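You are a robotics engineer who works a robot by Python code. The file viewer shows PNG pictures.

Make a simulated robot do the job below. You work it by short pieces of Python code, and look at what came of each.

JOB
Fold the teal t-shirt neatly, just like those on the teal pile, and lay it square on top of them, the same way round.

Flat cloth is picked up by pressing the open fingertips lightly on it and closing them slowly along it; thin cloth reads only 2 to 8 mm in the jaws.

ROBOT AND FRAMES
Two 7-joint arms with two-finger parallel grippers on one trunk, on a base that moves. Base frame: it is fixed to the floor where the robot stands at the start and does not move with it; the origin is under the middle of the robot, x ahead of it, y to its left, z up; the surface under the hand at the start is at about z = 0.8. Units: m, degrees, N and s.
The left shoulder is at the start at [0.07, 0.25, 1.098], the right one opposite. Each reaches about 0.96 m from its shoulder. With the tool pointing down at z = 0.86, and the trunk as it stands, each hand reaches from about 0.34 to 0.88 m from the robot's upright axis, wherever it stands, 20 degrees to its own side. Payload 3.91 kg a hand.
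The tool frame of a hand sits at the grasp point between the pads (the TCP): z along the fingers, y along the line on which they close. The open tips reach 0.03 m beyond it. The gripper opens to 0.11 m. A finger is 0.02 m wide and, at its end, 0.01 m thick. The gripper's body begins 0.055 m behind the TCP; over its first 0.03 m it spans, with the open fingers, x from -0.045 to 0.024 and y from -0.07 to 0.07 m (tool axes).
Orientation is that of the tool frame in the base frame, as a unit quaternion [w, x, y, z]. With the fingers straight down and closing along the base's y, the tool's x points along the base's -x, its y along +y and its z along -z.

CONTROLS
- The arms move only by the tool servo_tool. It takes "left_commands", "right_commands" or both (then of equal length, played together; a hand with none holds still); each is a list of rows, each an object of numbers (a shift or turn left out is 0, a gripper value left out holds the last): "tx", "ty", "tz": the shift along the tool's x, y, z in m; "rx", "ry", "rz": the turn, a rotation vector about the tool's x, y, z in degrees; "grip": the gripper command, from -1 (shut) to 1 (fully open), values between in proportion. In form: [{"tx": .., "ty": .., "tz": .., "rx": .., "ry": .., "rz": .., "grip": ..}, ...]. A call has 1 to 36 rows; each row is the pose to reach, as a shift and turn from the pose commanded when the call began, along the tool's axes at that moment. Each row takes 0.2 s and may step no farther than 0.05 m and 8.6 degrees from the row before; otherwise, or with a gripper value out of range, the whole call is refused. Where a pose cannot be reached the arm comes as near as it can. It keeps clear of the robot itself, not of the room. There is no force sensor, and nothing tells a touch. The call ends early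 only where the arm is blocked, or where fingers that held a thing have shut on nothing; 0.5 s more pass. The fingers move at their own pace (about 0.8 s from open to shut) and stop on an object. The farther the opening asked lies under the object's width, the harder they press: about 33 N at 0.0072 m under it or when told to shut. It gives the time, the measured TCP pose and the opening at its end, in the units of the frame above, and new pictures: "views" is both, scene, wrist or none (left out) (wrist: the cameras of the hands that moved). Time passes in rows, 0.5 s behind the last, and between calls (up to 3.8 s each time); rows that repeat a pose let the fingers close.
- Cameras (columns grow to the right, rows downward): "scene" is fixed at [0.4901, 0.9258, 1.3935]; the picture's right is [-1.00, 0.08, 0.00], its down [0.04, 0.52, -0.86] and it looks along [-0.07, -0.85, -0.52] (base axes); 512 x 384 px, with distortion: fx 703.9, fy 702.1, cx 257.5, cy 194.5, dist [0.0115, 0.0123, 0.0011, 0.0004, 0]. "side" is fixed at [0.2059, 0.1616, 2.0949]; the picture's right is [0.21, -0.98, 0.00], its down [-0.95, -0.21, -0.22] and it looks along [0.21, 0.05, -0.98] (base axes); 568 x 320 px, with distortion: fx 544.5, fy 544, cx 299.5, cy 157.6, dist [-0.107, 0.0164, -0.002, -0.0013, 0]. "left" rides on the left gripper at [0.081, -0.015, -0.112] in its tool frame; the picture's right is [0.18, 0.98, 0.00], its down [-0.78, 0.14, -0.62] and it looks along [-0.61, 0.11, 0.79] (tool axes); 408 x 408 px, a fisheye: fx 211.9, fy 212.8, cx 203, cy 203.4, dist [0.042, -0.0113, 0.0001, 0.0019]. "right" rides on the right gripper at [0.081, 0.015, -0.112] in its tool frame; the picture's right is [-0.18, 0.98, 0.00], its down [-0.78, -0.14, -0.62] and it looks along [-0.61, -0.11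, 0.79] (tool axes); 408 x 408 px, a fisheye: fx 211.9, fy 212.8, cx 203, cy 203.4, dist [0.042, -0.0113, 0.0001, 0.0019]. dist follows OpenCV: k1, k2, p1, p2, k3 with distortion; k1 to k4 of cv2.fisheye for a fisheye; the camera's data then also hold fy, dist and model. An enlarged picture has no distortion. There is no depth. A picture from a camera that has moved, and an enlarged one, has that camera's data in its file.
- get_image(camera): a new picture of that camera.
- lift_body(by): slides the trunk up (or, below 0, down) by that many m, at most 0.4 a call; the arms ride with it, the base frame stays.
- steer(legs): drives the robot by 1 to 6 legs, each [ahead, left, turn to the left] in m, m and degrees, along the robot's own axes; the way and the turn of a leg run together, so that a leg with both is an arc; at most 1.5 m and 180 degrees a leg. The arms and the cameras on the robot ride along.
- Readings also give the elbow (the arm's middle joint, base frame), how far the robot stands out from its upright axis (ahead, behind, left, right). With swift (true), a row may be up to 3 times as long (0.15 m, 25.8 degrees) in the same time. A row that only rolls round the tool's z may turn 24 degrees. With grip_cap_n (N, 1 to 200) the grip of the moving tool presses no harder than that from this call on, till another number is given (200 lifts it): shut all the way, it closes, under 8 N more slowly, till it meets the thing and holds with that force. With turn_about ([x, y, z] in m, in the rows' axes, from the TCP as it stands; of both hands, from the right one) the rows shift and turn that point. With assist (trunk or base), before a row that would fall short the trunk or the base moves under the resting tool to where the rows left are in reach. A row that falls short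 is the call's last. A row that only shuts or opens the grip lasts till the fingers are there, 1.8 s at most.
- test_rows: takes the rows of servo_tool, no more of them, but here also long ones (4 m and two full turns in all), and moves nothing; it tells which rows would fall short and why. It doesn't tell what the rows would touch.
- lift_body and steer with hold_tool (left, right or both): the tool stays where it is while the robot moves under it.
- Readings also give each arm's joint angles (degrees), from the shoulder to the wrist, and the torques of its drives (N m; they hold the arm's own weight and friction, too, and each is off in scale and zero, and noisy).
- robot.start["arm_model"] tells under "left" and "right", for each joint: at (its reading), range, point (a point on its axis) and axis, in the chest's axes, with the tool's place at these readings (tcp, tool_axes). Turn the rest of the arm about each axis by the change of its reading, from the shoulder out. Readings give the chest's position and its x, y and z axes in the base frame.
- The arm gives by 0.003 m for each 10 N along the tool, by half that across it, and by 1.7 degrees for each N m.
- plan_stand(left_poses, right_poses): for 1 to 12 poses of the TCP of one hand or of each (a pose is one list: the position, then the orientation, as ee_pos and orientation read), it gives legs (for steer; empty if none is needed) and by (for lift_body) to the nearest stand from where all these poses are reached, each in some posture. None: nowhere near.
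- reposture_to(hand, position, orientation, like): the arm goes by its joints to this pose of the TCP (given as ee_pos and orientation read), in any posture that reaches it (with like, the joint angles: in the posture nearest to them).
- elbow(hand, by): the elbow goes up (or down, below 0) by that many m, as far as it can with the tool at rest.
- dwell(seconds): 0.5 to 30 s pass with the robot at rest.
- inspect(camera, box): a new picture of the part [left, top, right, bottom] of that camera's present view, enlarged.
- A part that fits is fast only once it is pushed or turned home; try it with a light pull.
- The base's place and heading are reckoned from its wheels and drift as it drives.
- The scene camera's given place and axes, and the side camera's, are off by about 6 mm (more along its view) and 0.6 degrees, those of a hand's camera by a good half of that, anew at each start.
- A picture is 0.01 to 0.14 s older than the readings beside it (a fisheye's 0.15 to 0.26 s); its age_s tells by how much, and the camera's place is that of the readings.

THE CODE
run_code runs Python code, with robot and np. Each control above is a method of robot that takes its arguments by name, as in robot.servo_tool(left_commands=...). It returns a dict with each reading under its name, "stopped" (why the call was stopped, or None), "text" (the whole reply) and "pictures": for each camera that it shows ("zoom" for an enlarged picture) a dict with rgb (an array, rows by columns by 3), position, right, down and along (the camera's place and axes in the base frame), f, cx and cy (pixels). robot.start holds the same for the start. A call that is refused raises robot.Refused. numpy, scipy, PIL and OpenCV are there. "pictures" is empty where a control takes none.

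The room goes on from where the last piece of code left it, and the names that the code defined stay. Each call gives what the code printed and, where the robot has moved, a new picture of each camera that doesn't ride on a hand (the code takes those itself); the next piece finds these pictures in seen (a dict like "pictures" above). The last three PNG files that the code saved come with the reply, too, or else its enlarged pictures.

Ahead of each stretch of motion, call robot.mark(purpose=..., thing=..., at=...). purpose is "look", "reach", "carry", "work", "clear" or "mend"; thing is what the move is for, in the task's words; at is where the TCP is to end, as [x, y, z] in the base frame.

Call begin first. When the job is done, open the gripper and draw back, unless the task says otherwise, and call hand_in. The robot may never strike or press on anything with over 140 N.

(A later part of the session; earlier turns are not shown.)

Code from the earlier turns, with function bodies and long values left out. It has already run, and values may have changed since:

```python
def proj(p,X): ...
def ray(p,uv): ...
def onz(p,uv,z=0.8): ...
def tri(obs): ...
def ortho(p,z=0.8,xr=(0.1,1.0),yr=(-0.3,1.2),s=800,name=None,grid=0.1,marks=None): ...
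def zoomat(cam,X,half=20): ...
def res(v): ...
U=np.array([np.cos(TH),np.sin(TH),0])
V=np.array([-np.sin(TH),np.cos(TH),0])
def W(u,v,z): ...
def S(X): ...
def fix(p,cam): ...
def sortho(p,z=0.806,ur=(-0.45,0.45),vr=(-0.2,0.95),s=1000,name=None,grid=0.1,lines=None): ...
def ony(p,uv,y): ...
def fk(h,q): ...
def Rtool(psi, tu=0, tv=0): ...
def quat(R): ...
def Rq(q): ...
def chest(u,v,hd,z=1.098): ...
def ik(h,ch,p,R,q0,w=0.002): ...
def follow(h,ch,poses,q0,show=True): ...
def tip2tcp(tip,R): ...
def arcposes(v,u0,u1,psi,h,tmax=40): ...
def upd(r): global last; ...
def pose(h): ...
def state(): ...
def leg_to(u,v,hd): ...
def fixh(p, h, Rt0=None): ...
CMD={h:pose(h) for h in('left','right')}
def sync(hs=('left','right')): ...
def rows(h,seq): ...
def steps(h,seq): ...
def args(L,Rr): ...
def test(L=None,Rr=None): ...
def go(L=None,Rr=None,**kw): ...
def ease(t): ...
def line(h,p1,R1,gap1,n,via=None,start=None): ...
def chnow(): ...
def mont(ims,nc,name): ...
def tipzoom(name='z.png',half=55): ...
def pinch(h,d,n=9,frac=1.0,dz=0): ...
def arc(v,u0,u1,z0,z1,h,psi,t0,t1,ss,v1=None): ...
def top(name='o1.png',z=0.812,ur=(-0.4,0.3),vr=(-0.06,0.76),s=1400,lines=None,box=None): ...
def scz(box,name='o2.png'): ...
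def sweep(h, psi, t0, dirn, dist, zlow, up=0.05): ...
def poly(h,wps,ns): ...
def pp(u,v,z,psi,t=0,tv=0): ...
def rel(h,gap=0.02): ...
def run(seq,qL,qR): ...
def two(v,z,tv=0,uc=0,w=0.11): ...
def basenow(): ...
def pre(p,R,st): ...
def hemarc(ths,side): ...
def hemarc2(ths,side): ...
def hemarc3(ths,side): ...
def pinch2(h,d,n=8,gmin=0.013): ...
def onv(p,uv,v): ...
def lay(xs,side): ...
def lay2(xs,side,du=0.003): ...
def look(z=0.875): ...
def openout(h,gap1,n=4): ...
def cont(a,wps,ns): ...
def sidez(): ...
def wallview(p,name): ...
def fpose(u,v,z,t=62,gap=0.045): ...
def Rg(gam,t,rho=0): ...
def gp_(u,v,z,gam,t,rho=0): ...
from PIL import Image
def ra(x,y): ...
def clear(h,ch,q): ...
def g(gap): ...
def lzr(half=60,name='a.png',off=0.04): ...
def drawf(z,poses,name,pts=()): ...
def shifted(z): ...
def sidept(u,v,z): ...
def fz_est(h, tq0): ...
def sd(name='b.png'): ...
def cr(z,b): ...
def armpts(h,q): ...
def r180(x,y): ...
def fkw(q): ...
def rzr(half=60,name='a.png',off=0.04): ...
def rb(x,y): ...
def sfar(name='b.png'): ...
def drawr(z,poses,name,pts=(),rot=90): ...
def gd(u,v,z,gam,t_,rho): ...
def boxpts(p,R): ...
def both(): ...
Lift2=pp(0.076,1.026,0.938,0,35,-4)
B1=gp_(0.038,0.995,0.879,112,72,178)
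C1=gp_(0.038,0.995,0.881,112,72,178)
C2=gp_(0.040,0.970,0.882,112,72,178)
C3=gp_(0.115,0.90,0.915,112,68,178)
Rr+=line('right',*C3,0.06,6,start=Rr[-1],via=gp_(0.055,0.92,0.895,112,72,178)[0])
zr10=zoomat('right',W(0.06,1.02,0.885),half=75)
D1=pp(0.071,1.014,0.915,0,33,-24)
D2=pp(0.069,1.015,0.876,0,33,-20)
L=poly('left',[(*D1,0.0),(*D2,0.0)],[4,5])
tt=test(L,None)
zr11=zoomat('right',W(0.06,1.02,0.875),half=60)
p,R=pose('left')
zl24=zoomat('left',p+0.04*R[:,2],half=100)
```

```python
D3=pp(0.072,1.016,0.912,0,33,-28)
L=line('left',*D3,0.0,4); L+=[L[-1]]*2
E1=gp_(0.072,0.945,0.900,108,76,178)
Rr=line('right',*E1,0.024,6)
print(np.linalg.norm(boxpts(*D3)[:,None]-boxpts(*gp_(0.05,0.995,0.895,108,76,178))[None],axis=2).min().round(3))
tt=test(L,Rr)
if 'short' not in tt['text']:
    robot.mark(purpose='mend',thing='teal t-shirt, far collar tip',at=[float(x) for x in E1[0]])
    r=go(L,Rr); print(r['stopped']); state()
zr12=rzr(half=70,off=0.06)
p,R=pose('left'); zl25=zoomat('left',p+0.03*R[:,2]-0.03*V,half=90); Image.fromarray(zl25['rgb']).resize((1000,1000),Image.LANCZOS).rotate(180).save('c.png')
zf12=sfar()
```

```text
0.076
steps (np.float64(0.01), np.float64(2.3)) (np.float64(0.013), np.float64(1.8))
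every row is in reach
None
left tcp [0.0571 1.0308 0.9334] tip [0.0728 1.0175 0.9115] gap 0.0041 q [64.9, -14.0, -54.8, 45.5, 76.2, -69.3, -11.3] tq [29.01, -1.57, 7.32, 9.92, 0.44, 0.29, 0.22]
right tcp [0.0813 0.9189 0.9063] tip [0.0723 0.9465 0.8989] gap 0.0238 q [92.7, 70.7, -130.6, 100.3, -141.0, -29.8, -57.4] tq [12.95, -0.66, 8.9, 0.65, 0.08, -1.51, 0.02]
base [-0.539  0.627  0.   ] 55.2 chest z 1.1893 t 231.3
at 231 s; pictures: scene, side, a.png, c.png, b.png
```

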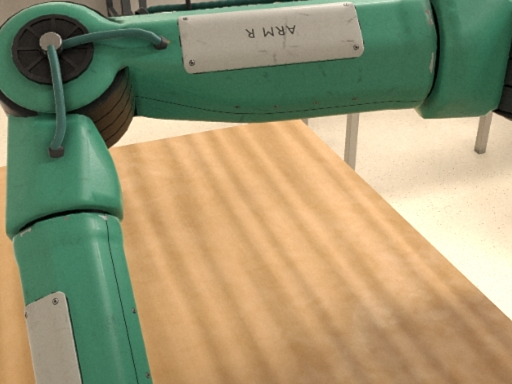

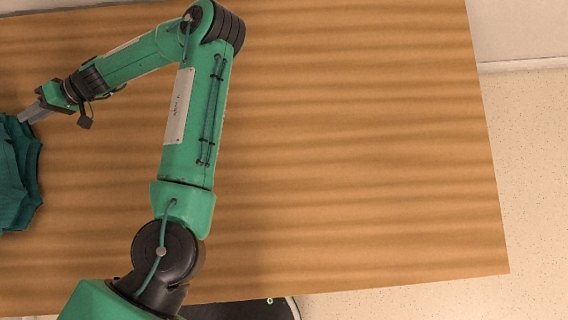

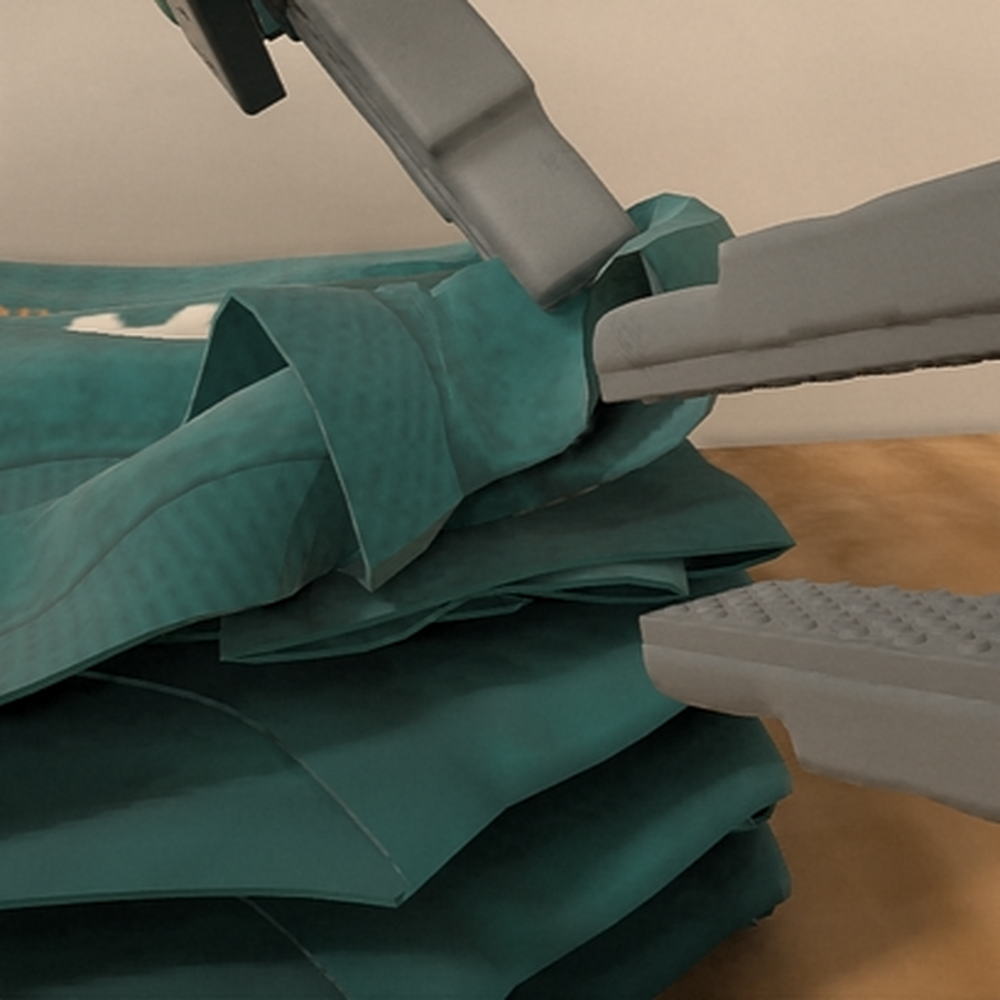

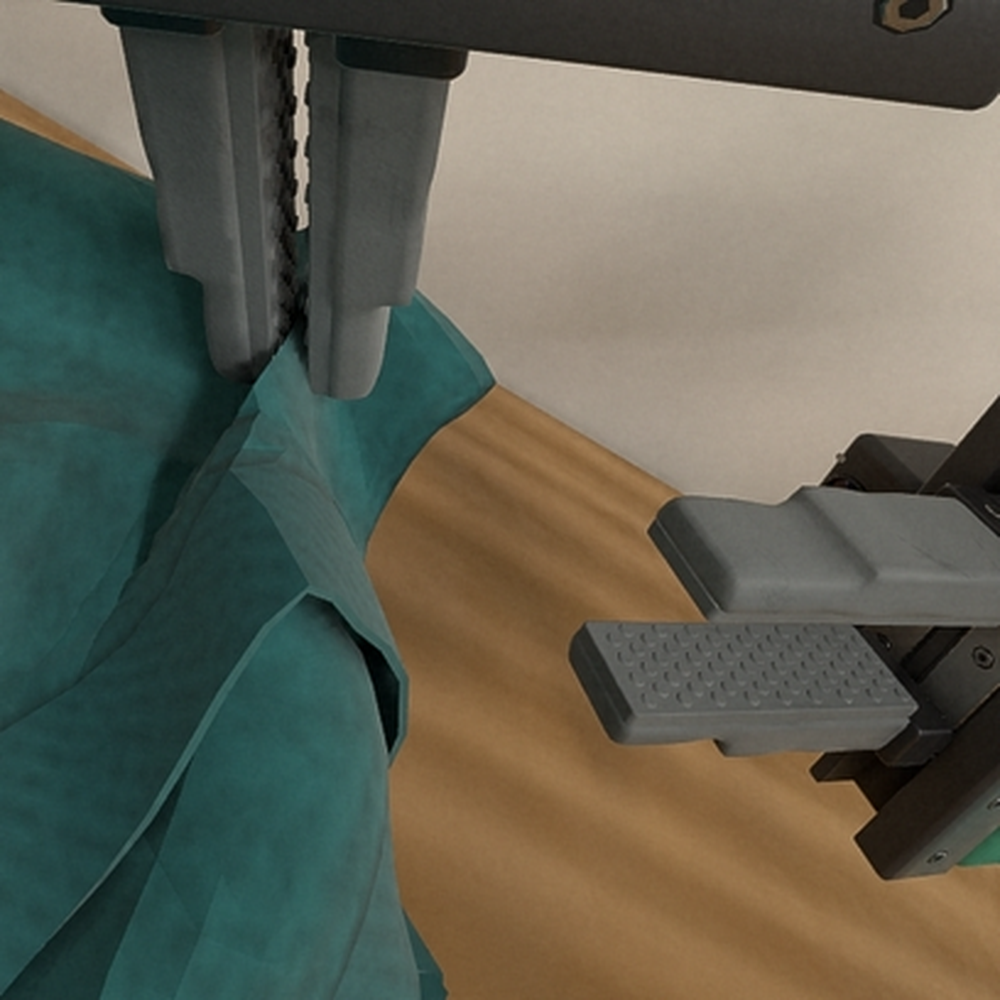

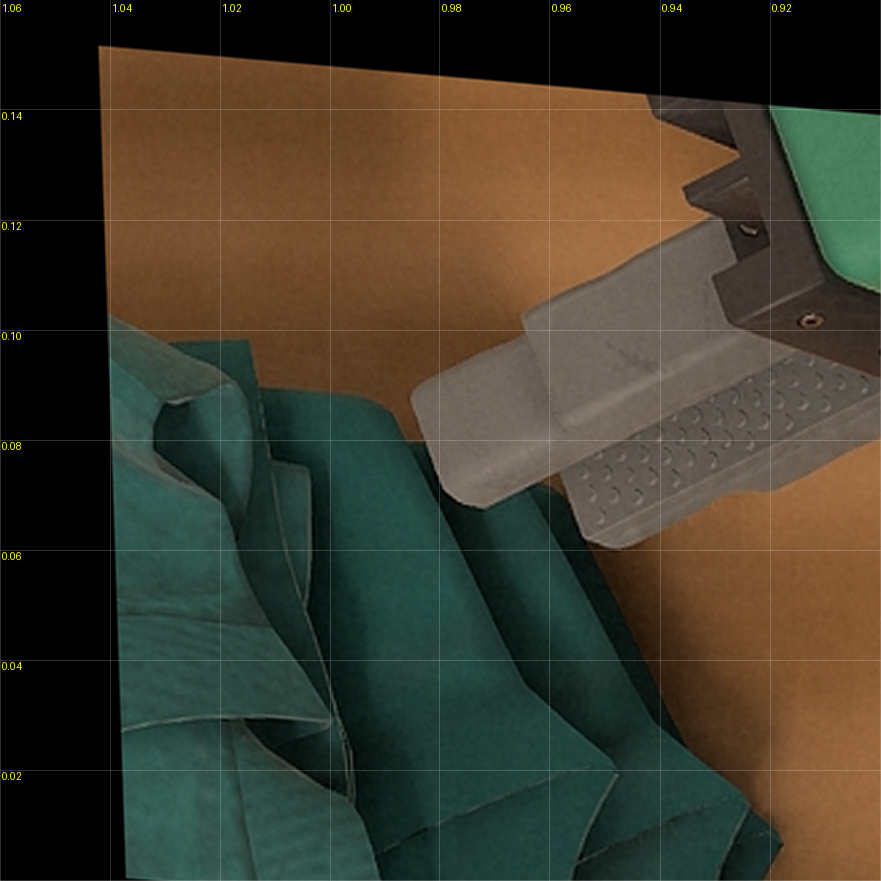

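```python
ZS=fix(zf12,'side'); cs=S(ZS['position'])
def sidept(u,v,z):
    a=np.array([u,v,0.87]); b=a+(cs-a)*(z-0.87)/(cs[2]-0.87); return W(b[0]+0.006+0.0043,b[1]-0.001,z)
for nm,(u_,v_),px_ in(('collar tip',(0.029,1.000),(370,590)),('seam',(0.046,1.012),(462,497)),('sh1',(0.062,1.017),(570,447)),('band top',(0.029,1.03),(300,380))):
    zs_=np.arange(0.86,0.94,0.0005); er_=[np.linalg.norm(proj(zr12,sidept(u_,v_,z_))-np.array(rb(*px_))) for z_ in zs_]; i=np.argmin(er_)
    print(nm,(S(sidept(u_,v_,zs_[i]))-[0.0043,0,0]).round(4),round(er_[i]/0.408))
cand=[((*gd(0.053,0.990,0.897,108,76,190),0.024),(255,0,0)),((*gd(0.050,1.006,0.898,108,76,190),0.024),(255,255,0))]
drawr(zr12,cand,'a.png')
def toleft(P): return (P[0]-0.010*V-0.001*U+np.array([0,0,-0.0065]),P[1])
drawr(zl25,[((*toleft(pose('right')),0.0238),(0,0,255)),((*toleft(gp_(0.053,0.990,0.897,108,76,190)),0.024),(255,0,0)),((*toleft(gp_(0.050,1.006,0.898,108,76,190)),0.024),(255,255,0))],'b.png',rot=180)
```

```text
collar tip [0.0344 0.9979 0.872 ] 3
seam [0.0475 1.0034 0.884 ] 13
sh1 [0.0615 1.0053 0.8895] 37
band top [0.0253 1.0111 0.902 ] 11
at 231 s; pictures: a.png, b.png
```

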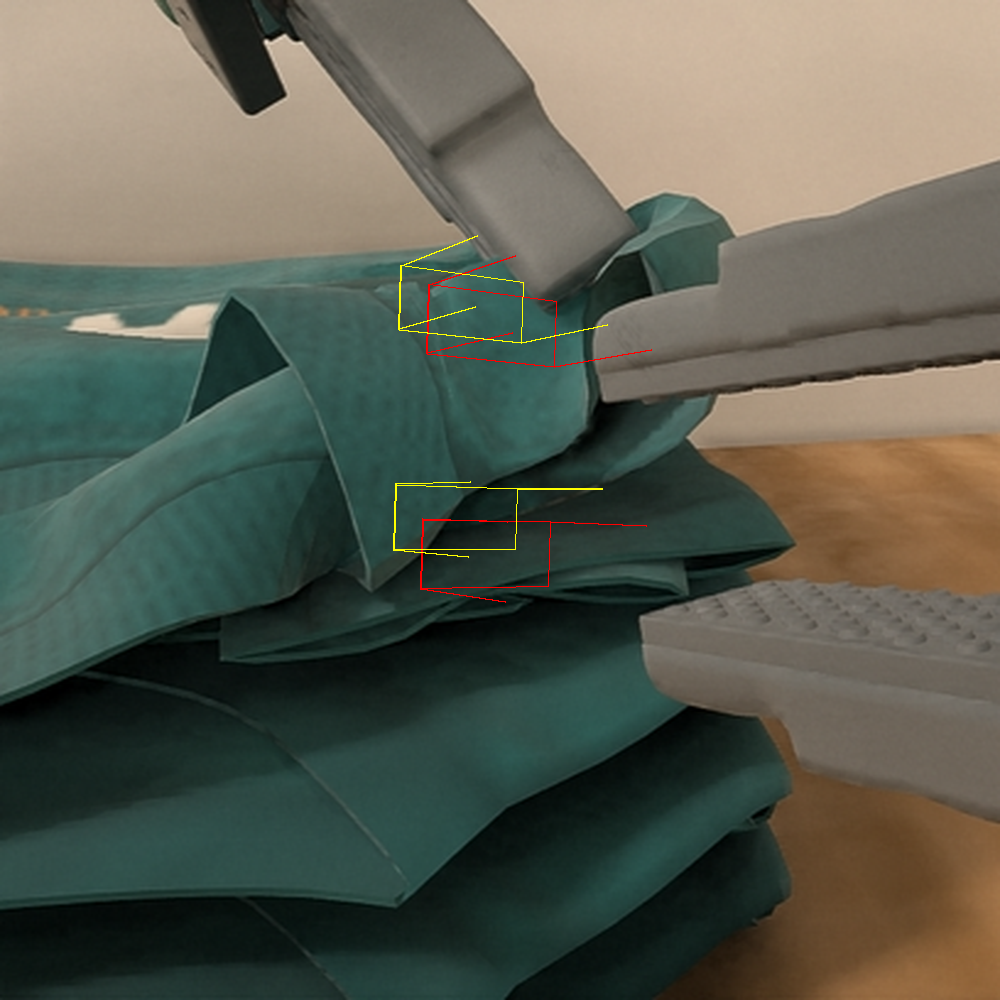

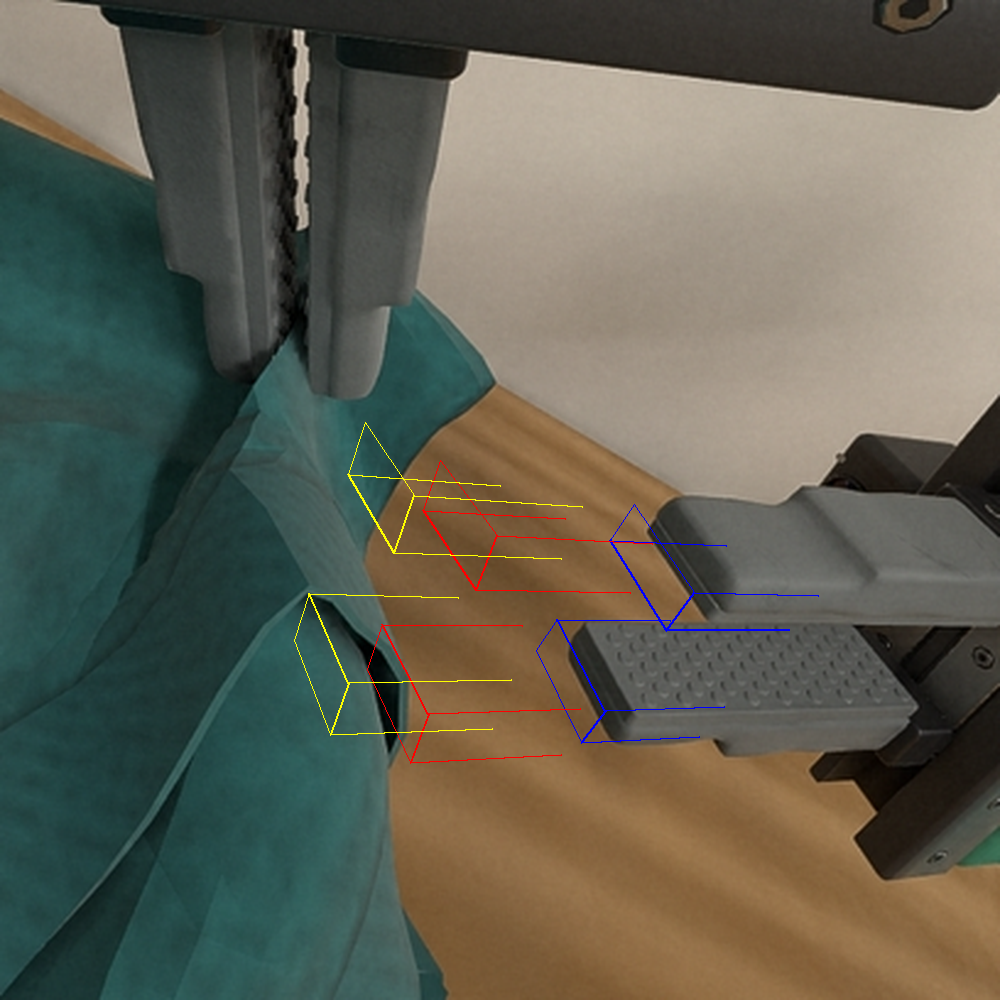

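```python
D4=pp(0.072,1.016,0.924,0,33,-28)
F1=gp_(0.048,0.988,0.897,108,78,152); F2=gp_(0.043,1.013,0.900,108,78,152)
Rr=poly('right',[(*F1,0.022),(*F2,0.022)],[5,4])
L=line('left',*D4,0.0,3); L+=[L[-1]]*6
print(np.linalg.norm(boxpts(*D4)[:,None]-boxpts(*F2)[None],axis=2).min().round(3))
tt=test(L,Rr)
if 'short' not in tt['text']:
    robot.mark(purpose='mend',thing='teal t-shirt, far collar tip',at=[float(x) for x in F2[0]])
    r=go(L,Rr); print(r['stopped']); state()
zr13=rzr(half=60,off=0.04)
p,R=pose('left'); zl26=zoomat('left',p+0.03*R[:,2]-0.03*V,half=90); Image.fromarray(zl26['rgb']).resize((1000,1000),Image.LANCZOS).rotate(180).save('c.png')
```

```text
0.061
steps (np.float64(0.005), np.float64(0.0)) (np.float64(0.01), np.float64(5.2))
every row is in reach
None
left tcp [0.0565 1.0315 0.945 ] tip [0.0722 1.0182 0.9231] gap 0.0041 q [65.5, -13.8, -54.5, 46.4, 76.2, -70.1, -10.3] tq [29.53, -2.96, 7.4, 9.32, 0.56, 0.38, 0.34]
right tcp [0.0523 0.9866 0.9051] tip [0.0433 1.0145 0.8989] gap 0.0209 q [81.1, 63.8, -115.8, 98.1, -135.8, -24.5, -88.0] tq [15.71, 2.42, 9.06, 1.03, 0.16, -1.49, -0.06]
base [-0.539  0.627  0.   ] 55.2 chest z 1.1893 t 233.6
at 234 s; pictures: scene, side, a.png, c.png
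```

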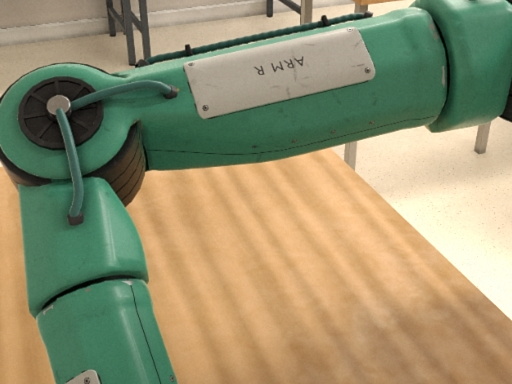

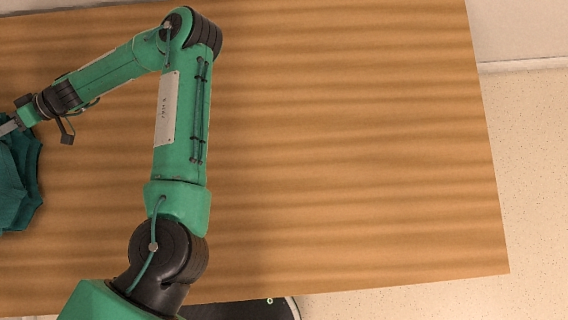

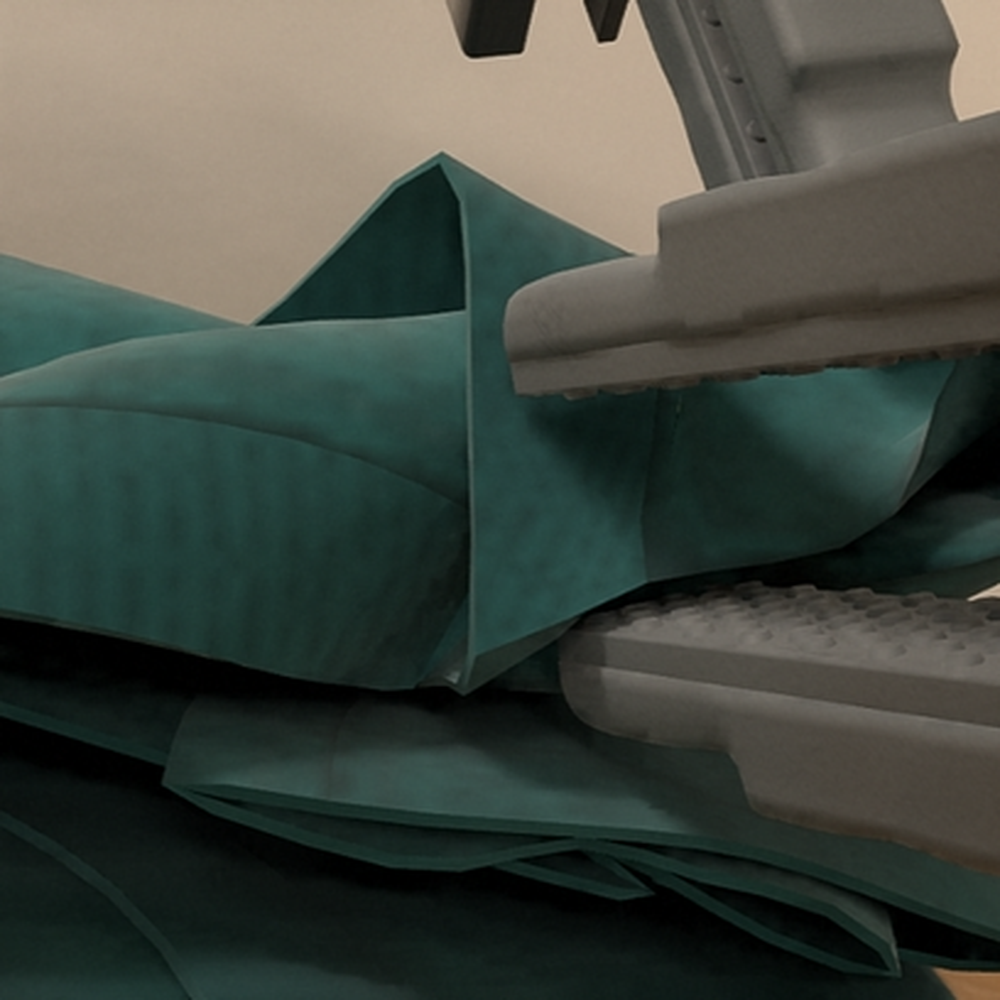

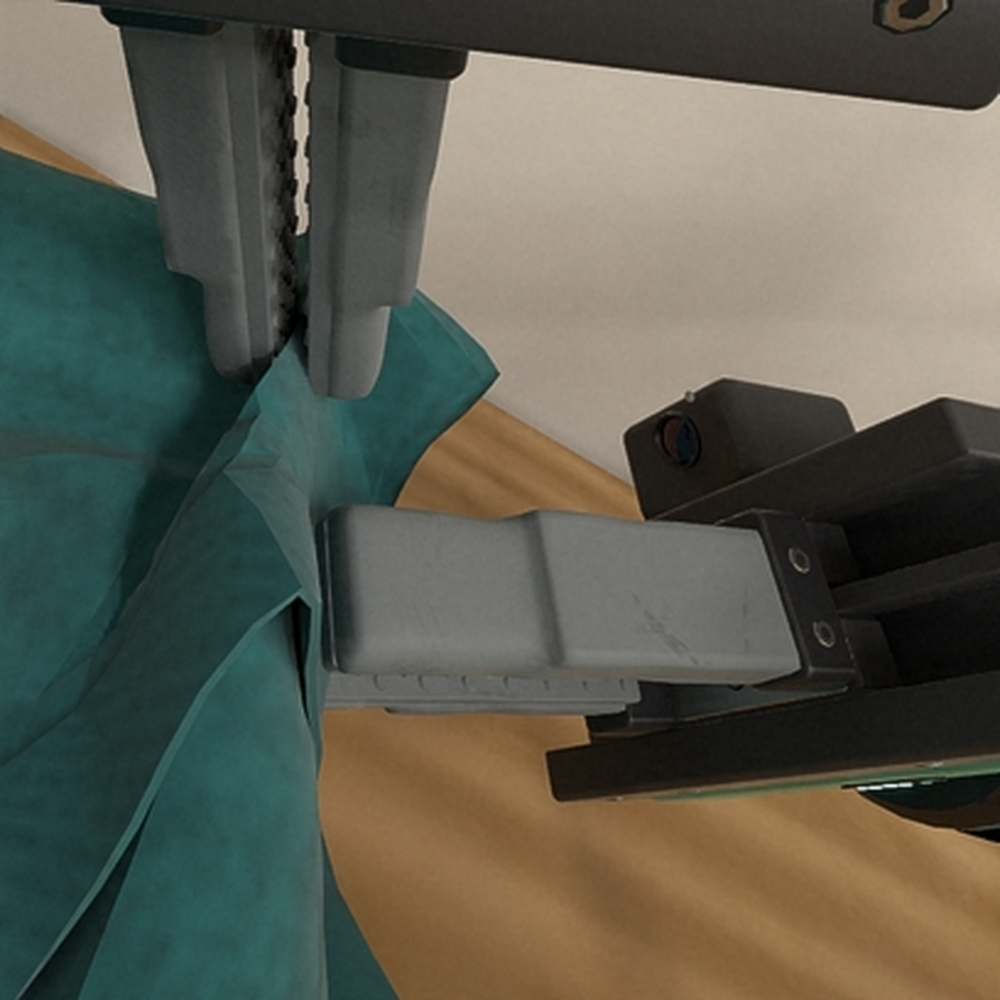

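```python
F3=gp_(0.043,1.0165,0.902,108,80,152)
Rr=poly('right',[(*F3,0.022)],[2]); Rr+=[Rr[-1]]*5
L=[(*CMD['left'],0.0)]+poly('left',[(*pp(0.072,1.020,0.917,0,33,-28),0.0),(*pp(0.071,1.038,0.900,0,33,-28),0.0)],[2,4])
tt=test(L,Rr)
if 'short' not in tt['text']:
    robot.mark(purpose='mend',thing='teal t-shirt, far collar tip',at=[float(x) for x in L[-1][0]])
    r=go(L,Rr); print(r['stopped']); state()
zr14=rzr(half=60,off=0.04)
p,R=pose('left'); zl27=zoomat('left',p+0.03*R[:,2]-0.03*V,half=90); Image.fromarray(zl27['rgb']).resize((1000,1000),Image.LANCZOS).rotate(180).save('c.png')
```

```text
steps (np.float64(0.006), np.float64(0.0)) (np.float64(0.002), np.float64(1.0))
every row is in reach
None
left tcp [0.0561 1.0534 0.9211] tip [0.0718 1.0401 0.8992] gap 0.0041 q [65.4, -14.4, -53.4, 40.7, 77.1, -69.3, -16.0] tq [30.06, -1.87, 5.94, 9.29, 0.45, 0.34, 0.34]
right tcp [0.0526 0.99   0.9063] tip [0.0435 1.0181 0.9011] gap 0.0206 q [79.2, 63.5, -114.1, 97.3, -134.4, -26.3, -89.9] tq [15.99, 3.87, 9.11, 1.69, 0.0, -1.51, 0.02]
base [-0.539  0.627  0.   ] 55.2 chest z 1.1893 t 235.4
at 235 s; pictures: scene, side, a.png, c.png
```

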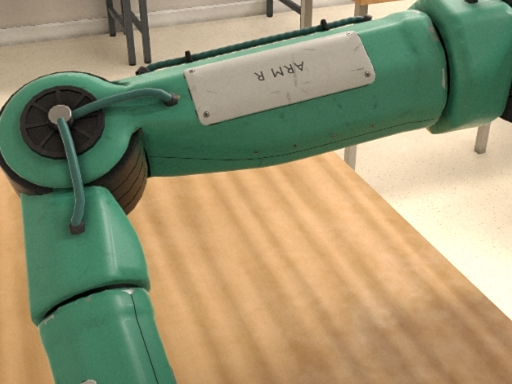

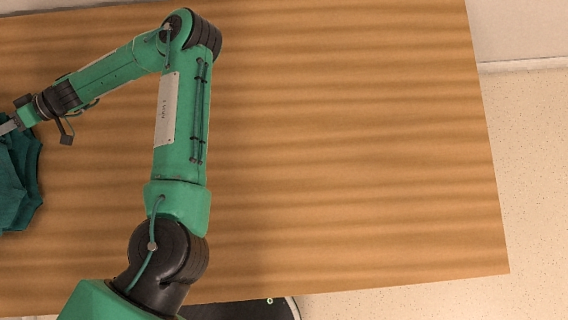

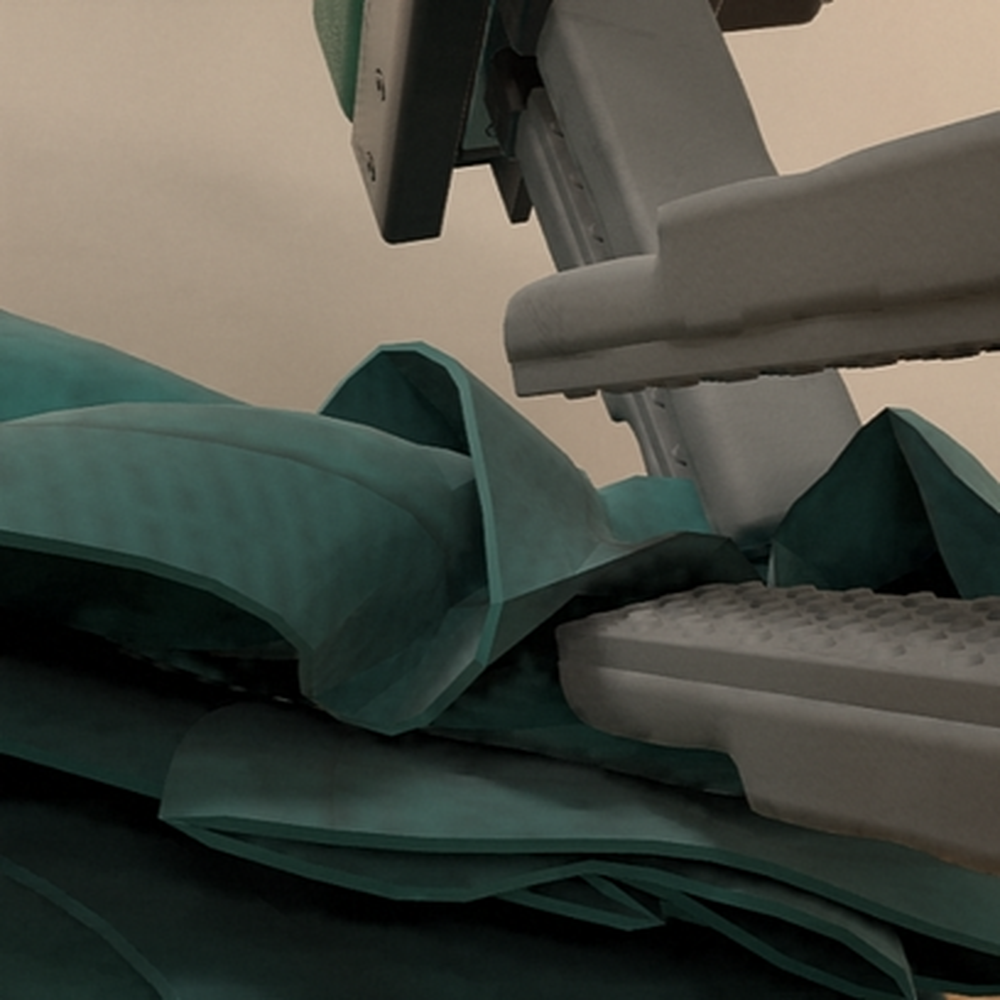

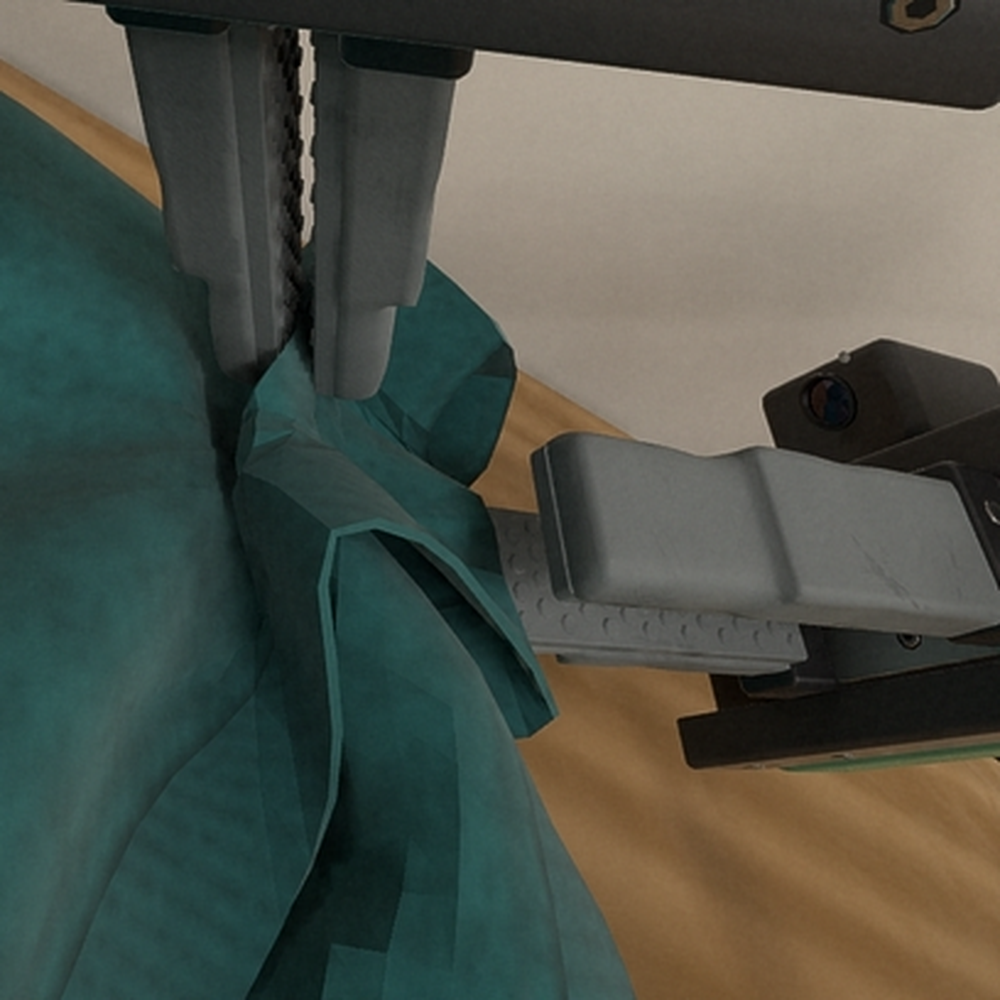

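```python
F4=gp_(0.042,1.0275,0.900,108,80,152); F5=gp_(0.043,1.0275,0.897,108,80,152)
Rr=poly('right',[(*F4,0.022),(*F5,0.0)],[3,2]); Rr+=[Rr[-1]]
robot.mark(purpose='mend',thing='teal t-shirt, far collar tip',at=[float(x) for x in F5[0]])
r=go(None,Rr); print(r['stopped']); state()
zr15=rzr(half=60,off=0.04)
p,R=pose('left'); zl28=zoomat('left',p+0.03*R[:,2]-0.03*V,half=90); Image.fromarray(zl28['rgb']).resize((1000,1000),Image.LANCZOS).rotate(180).save('c.png')
```

```text
None
left tcp [0.0563 1.0531 0.9216] tip [0.0719 1.0399 0.8997] gap 0.0041 q [65.4, -14.4, -53.4, 40.7, 77.1, -69.3, -15.9] tq [29.48, -1.76, 5.88, 8.86, 0.63, 0.25, 0.19]
right tcp [0.0524 1.0008 0.9013] tip [0.0433 1.0289 0.8961] gap 0.0029 q [78.4, 61.7, -113.5, 95.6, -133.9, -26.5, -89.9] tq [16.48, 3.73, 9.13, 0.33, 0.01, -1.64, -0.1]
base [-0.539  0.627  0.   ] 55.2 chest z 1.1893 t 236.7
at 237 s; pictures: scene, side, a.png, c.png
```

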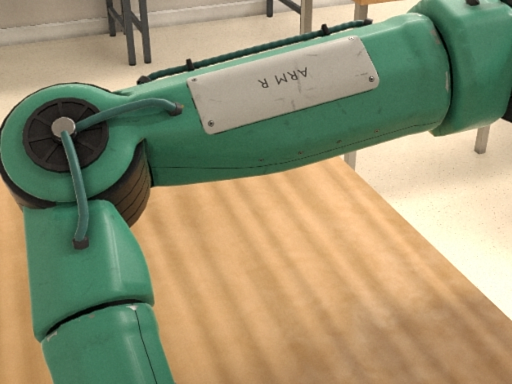

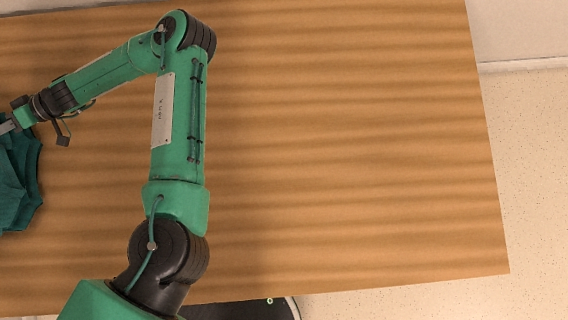

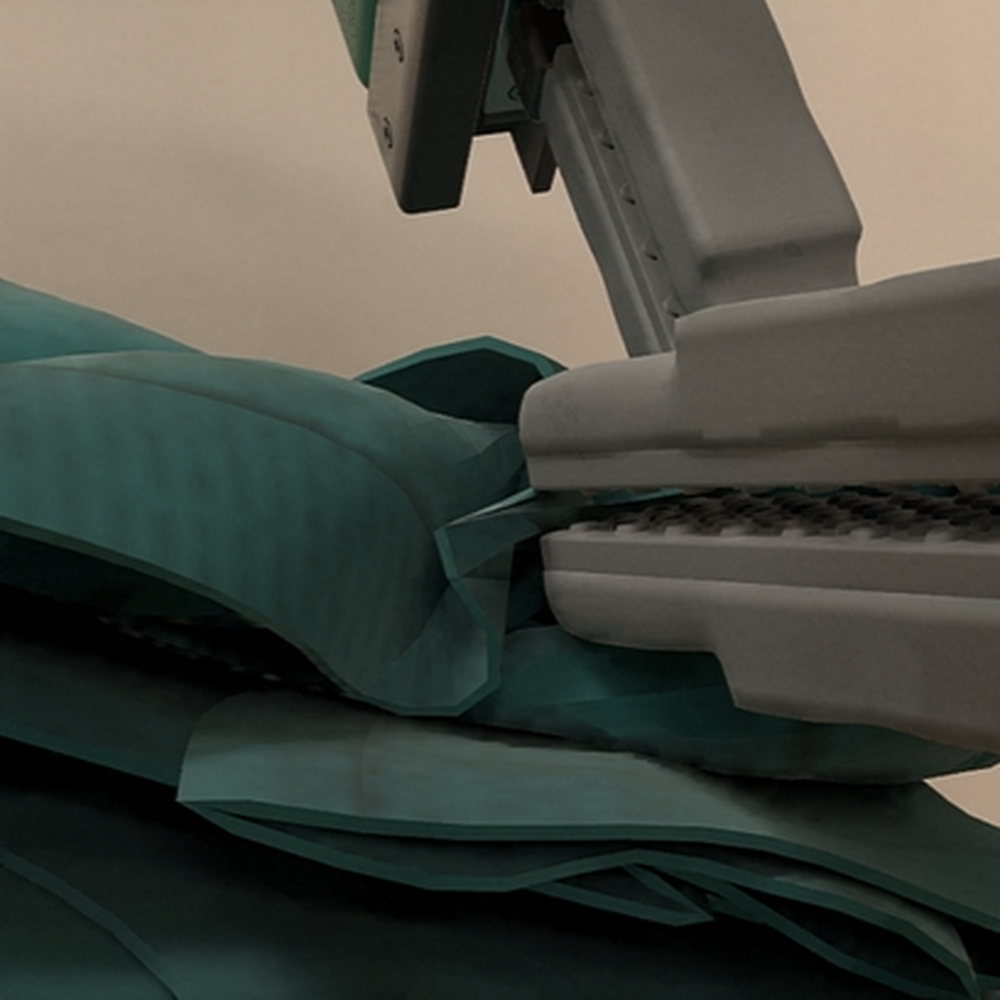

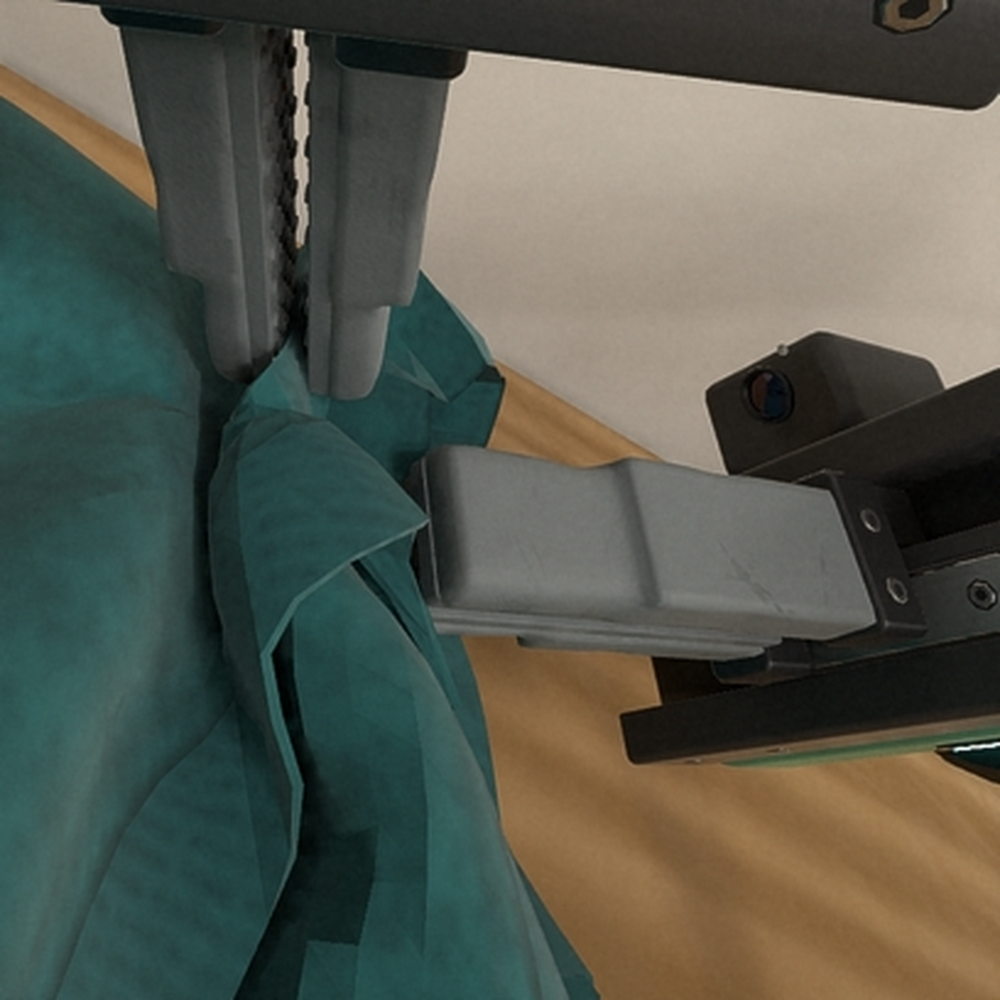

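```python
G1=pp(0.071,1.043,0.902,0,33,-28); G2=pp(0.060,1.055,0.935,0,31,-22); G3=pp(0.02,1.07,0.975,0,22,-8)
L=poly('left',[(*G1,0.018),(*G2,0.024)],[2,3]); L+=line('left',*G3,0.06,8,start=L[-1])
H1=gp_(0.044,0.980,0.879,108,74,178)
Rr=[(*CMD['right'],0.0)]*4+line('right',*H1,0.0,9,via=gp_(0.045,0.985,0.905,108,78,165)[0])
tt=test(L,Rr)
if 'short' not in tt['text']:
    robot.mark(purpose='mend',thing='teal t-shirt, far shoulder drawn flat',at=[float(x) for x in H1[0]])
    r=go(L,Rr); print(r['stopped']); state()
zr16=rzr(half=95,off=0.05)
pl=robot.get_image(camera='left')['pictures']['left']; Image.fromarray(pl['rgb']).resize((1000,1000),Image.LANCZOS).rotate(180).save('c.png')
sd()
```

```text
steps (np.float64(0.013), np.float64(2.6)) (np.float64(0.008), np.float64(3.7))
every row is in reach
None
left tcp [0.0094 1.0763 1.0023] tip [0.0206 1.0721 0.9748] gap 0.06 q [74.8, -7.8, -63.3, 57.9, 67.8, -82.3, 3.4] tq [28.84, 1.85, 9.03, 6.77, 0.12, 0.32, 0.29]
right tcp [0.0531 0.954  0.8864] tip [0.0442 0.9814 0.8782] gap 0.0026 q [86.3, 66.0, -124.5, 100.4, -135.0, -24.4, -63.8] tq [14.8, 1.46, 8.53, 0.99, 0.04, -1.45, 0.11]
base [-0.539  0.627  0.   ] 55.2 chest z 1.1889 t 239.8
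at 240 s; pictures: scene, side, a.png, c.png, b.png
```

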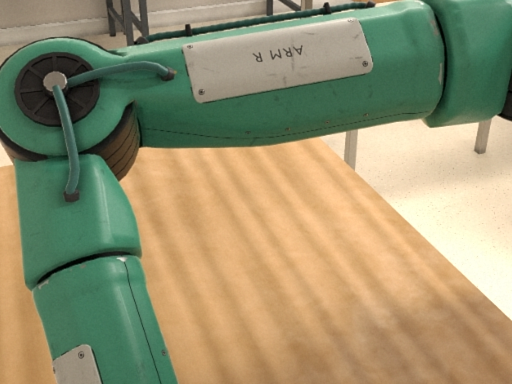

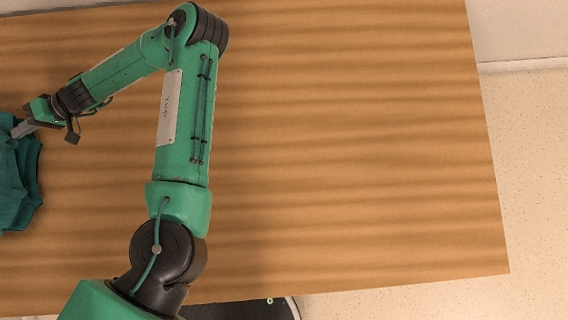

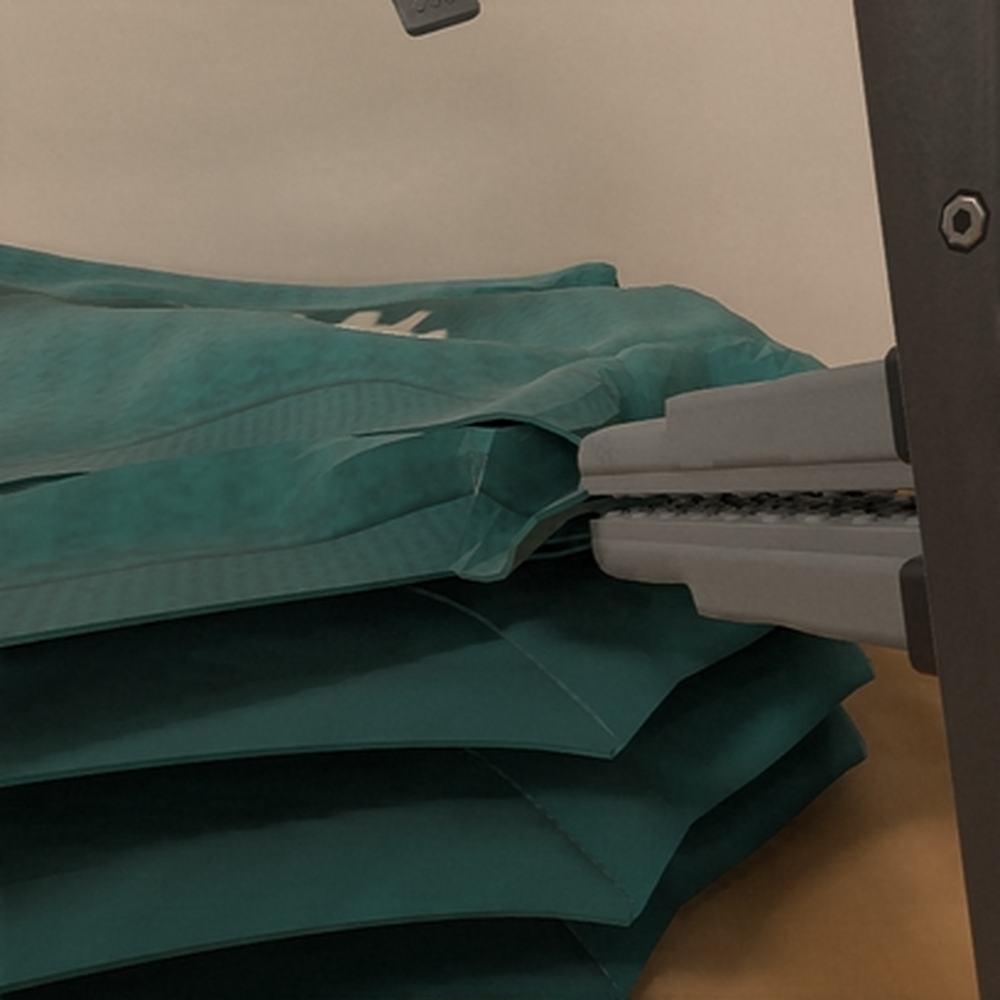

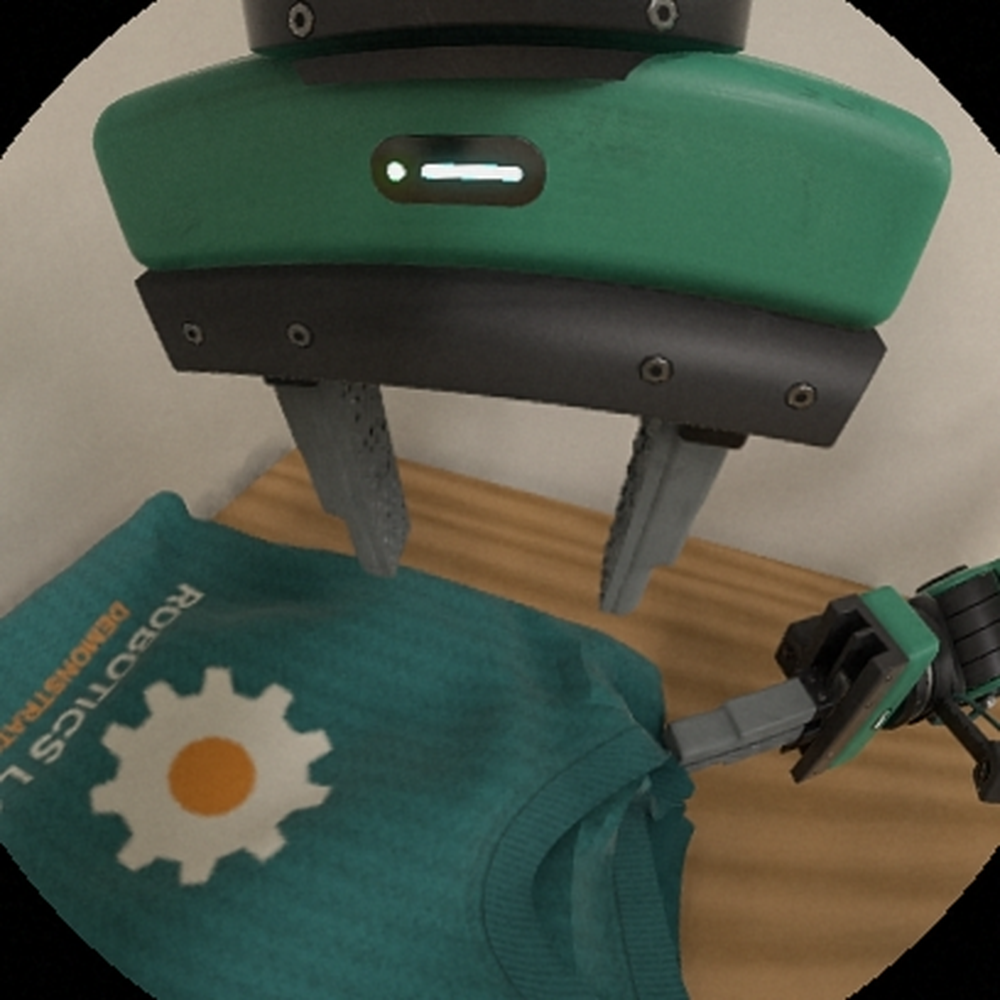

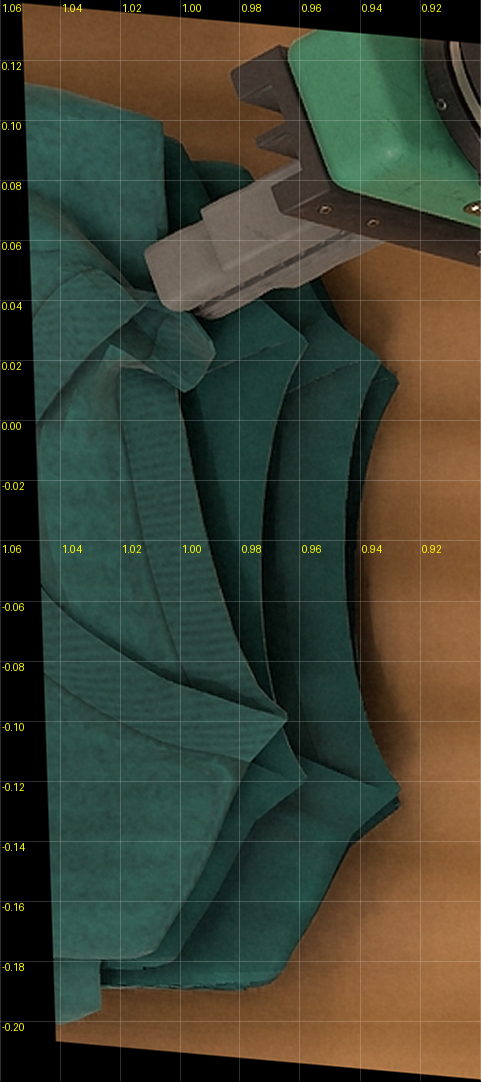

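```python
H2=gp_(0.052,0.967,0.877,108,74,178)
Rr=line('right',*H2,0.0,4)
robot.mark(purpose='mend',thing='teal t-shirt, far shoulder drawn flat',at=[float(x) for x in H2[0]])
r=go(None,Rr); print(r['stopped']); state()
zr17=rzr(half=70,off=0.045)
z_=zoomat('left',W(0.03,1.0,0.875),half=70); Image.fromarray(z_['rgb']).resize((1000,1000),Image.LANCZOS).rotate(180).save('c.png')
sd()
```

```text
None
left tcp [0.009  1.0758 1.002 ] tip [0.0201 1.0717 0.9745] gap 0.06 q [74.7, -7.7, -63.3, 58.0, 67.8, -82.3, 3.5] tq [29.75, 0.39, 9.22, 6.77, 0.09, 0.33, 0.2]
right tcp [0.0612 0.9412 0.8844] tip [0.0523 0.9686 0.8761] gap 0.0026 q [87.1, 67.3, -126.0, 100.2, -136.8, -26.0, -62.4] tq [14.76, 1.22, 9.07, 1.56, -0.01, -1.55, 0.0]
base [-0.539  0.627  0.   ] 55.2 chest z 1.1889 t 240.9
at 241 s; pictures: scene, side, a.png, c.png, b.png
```

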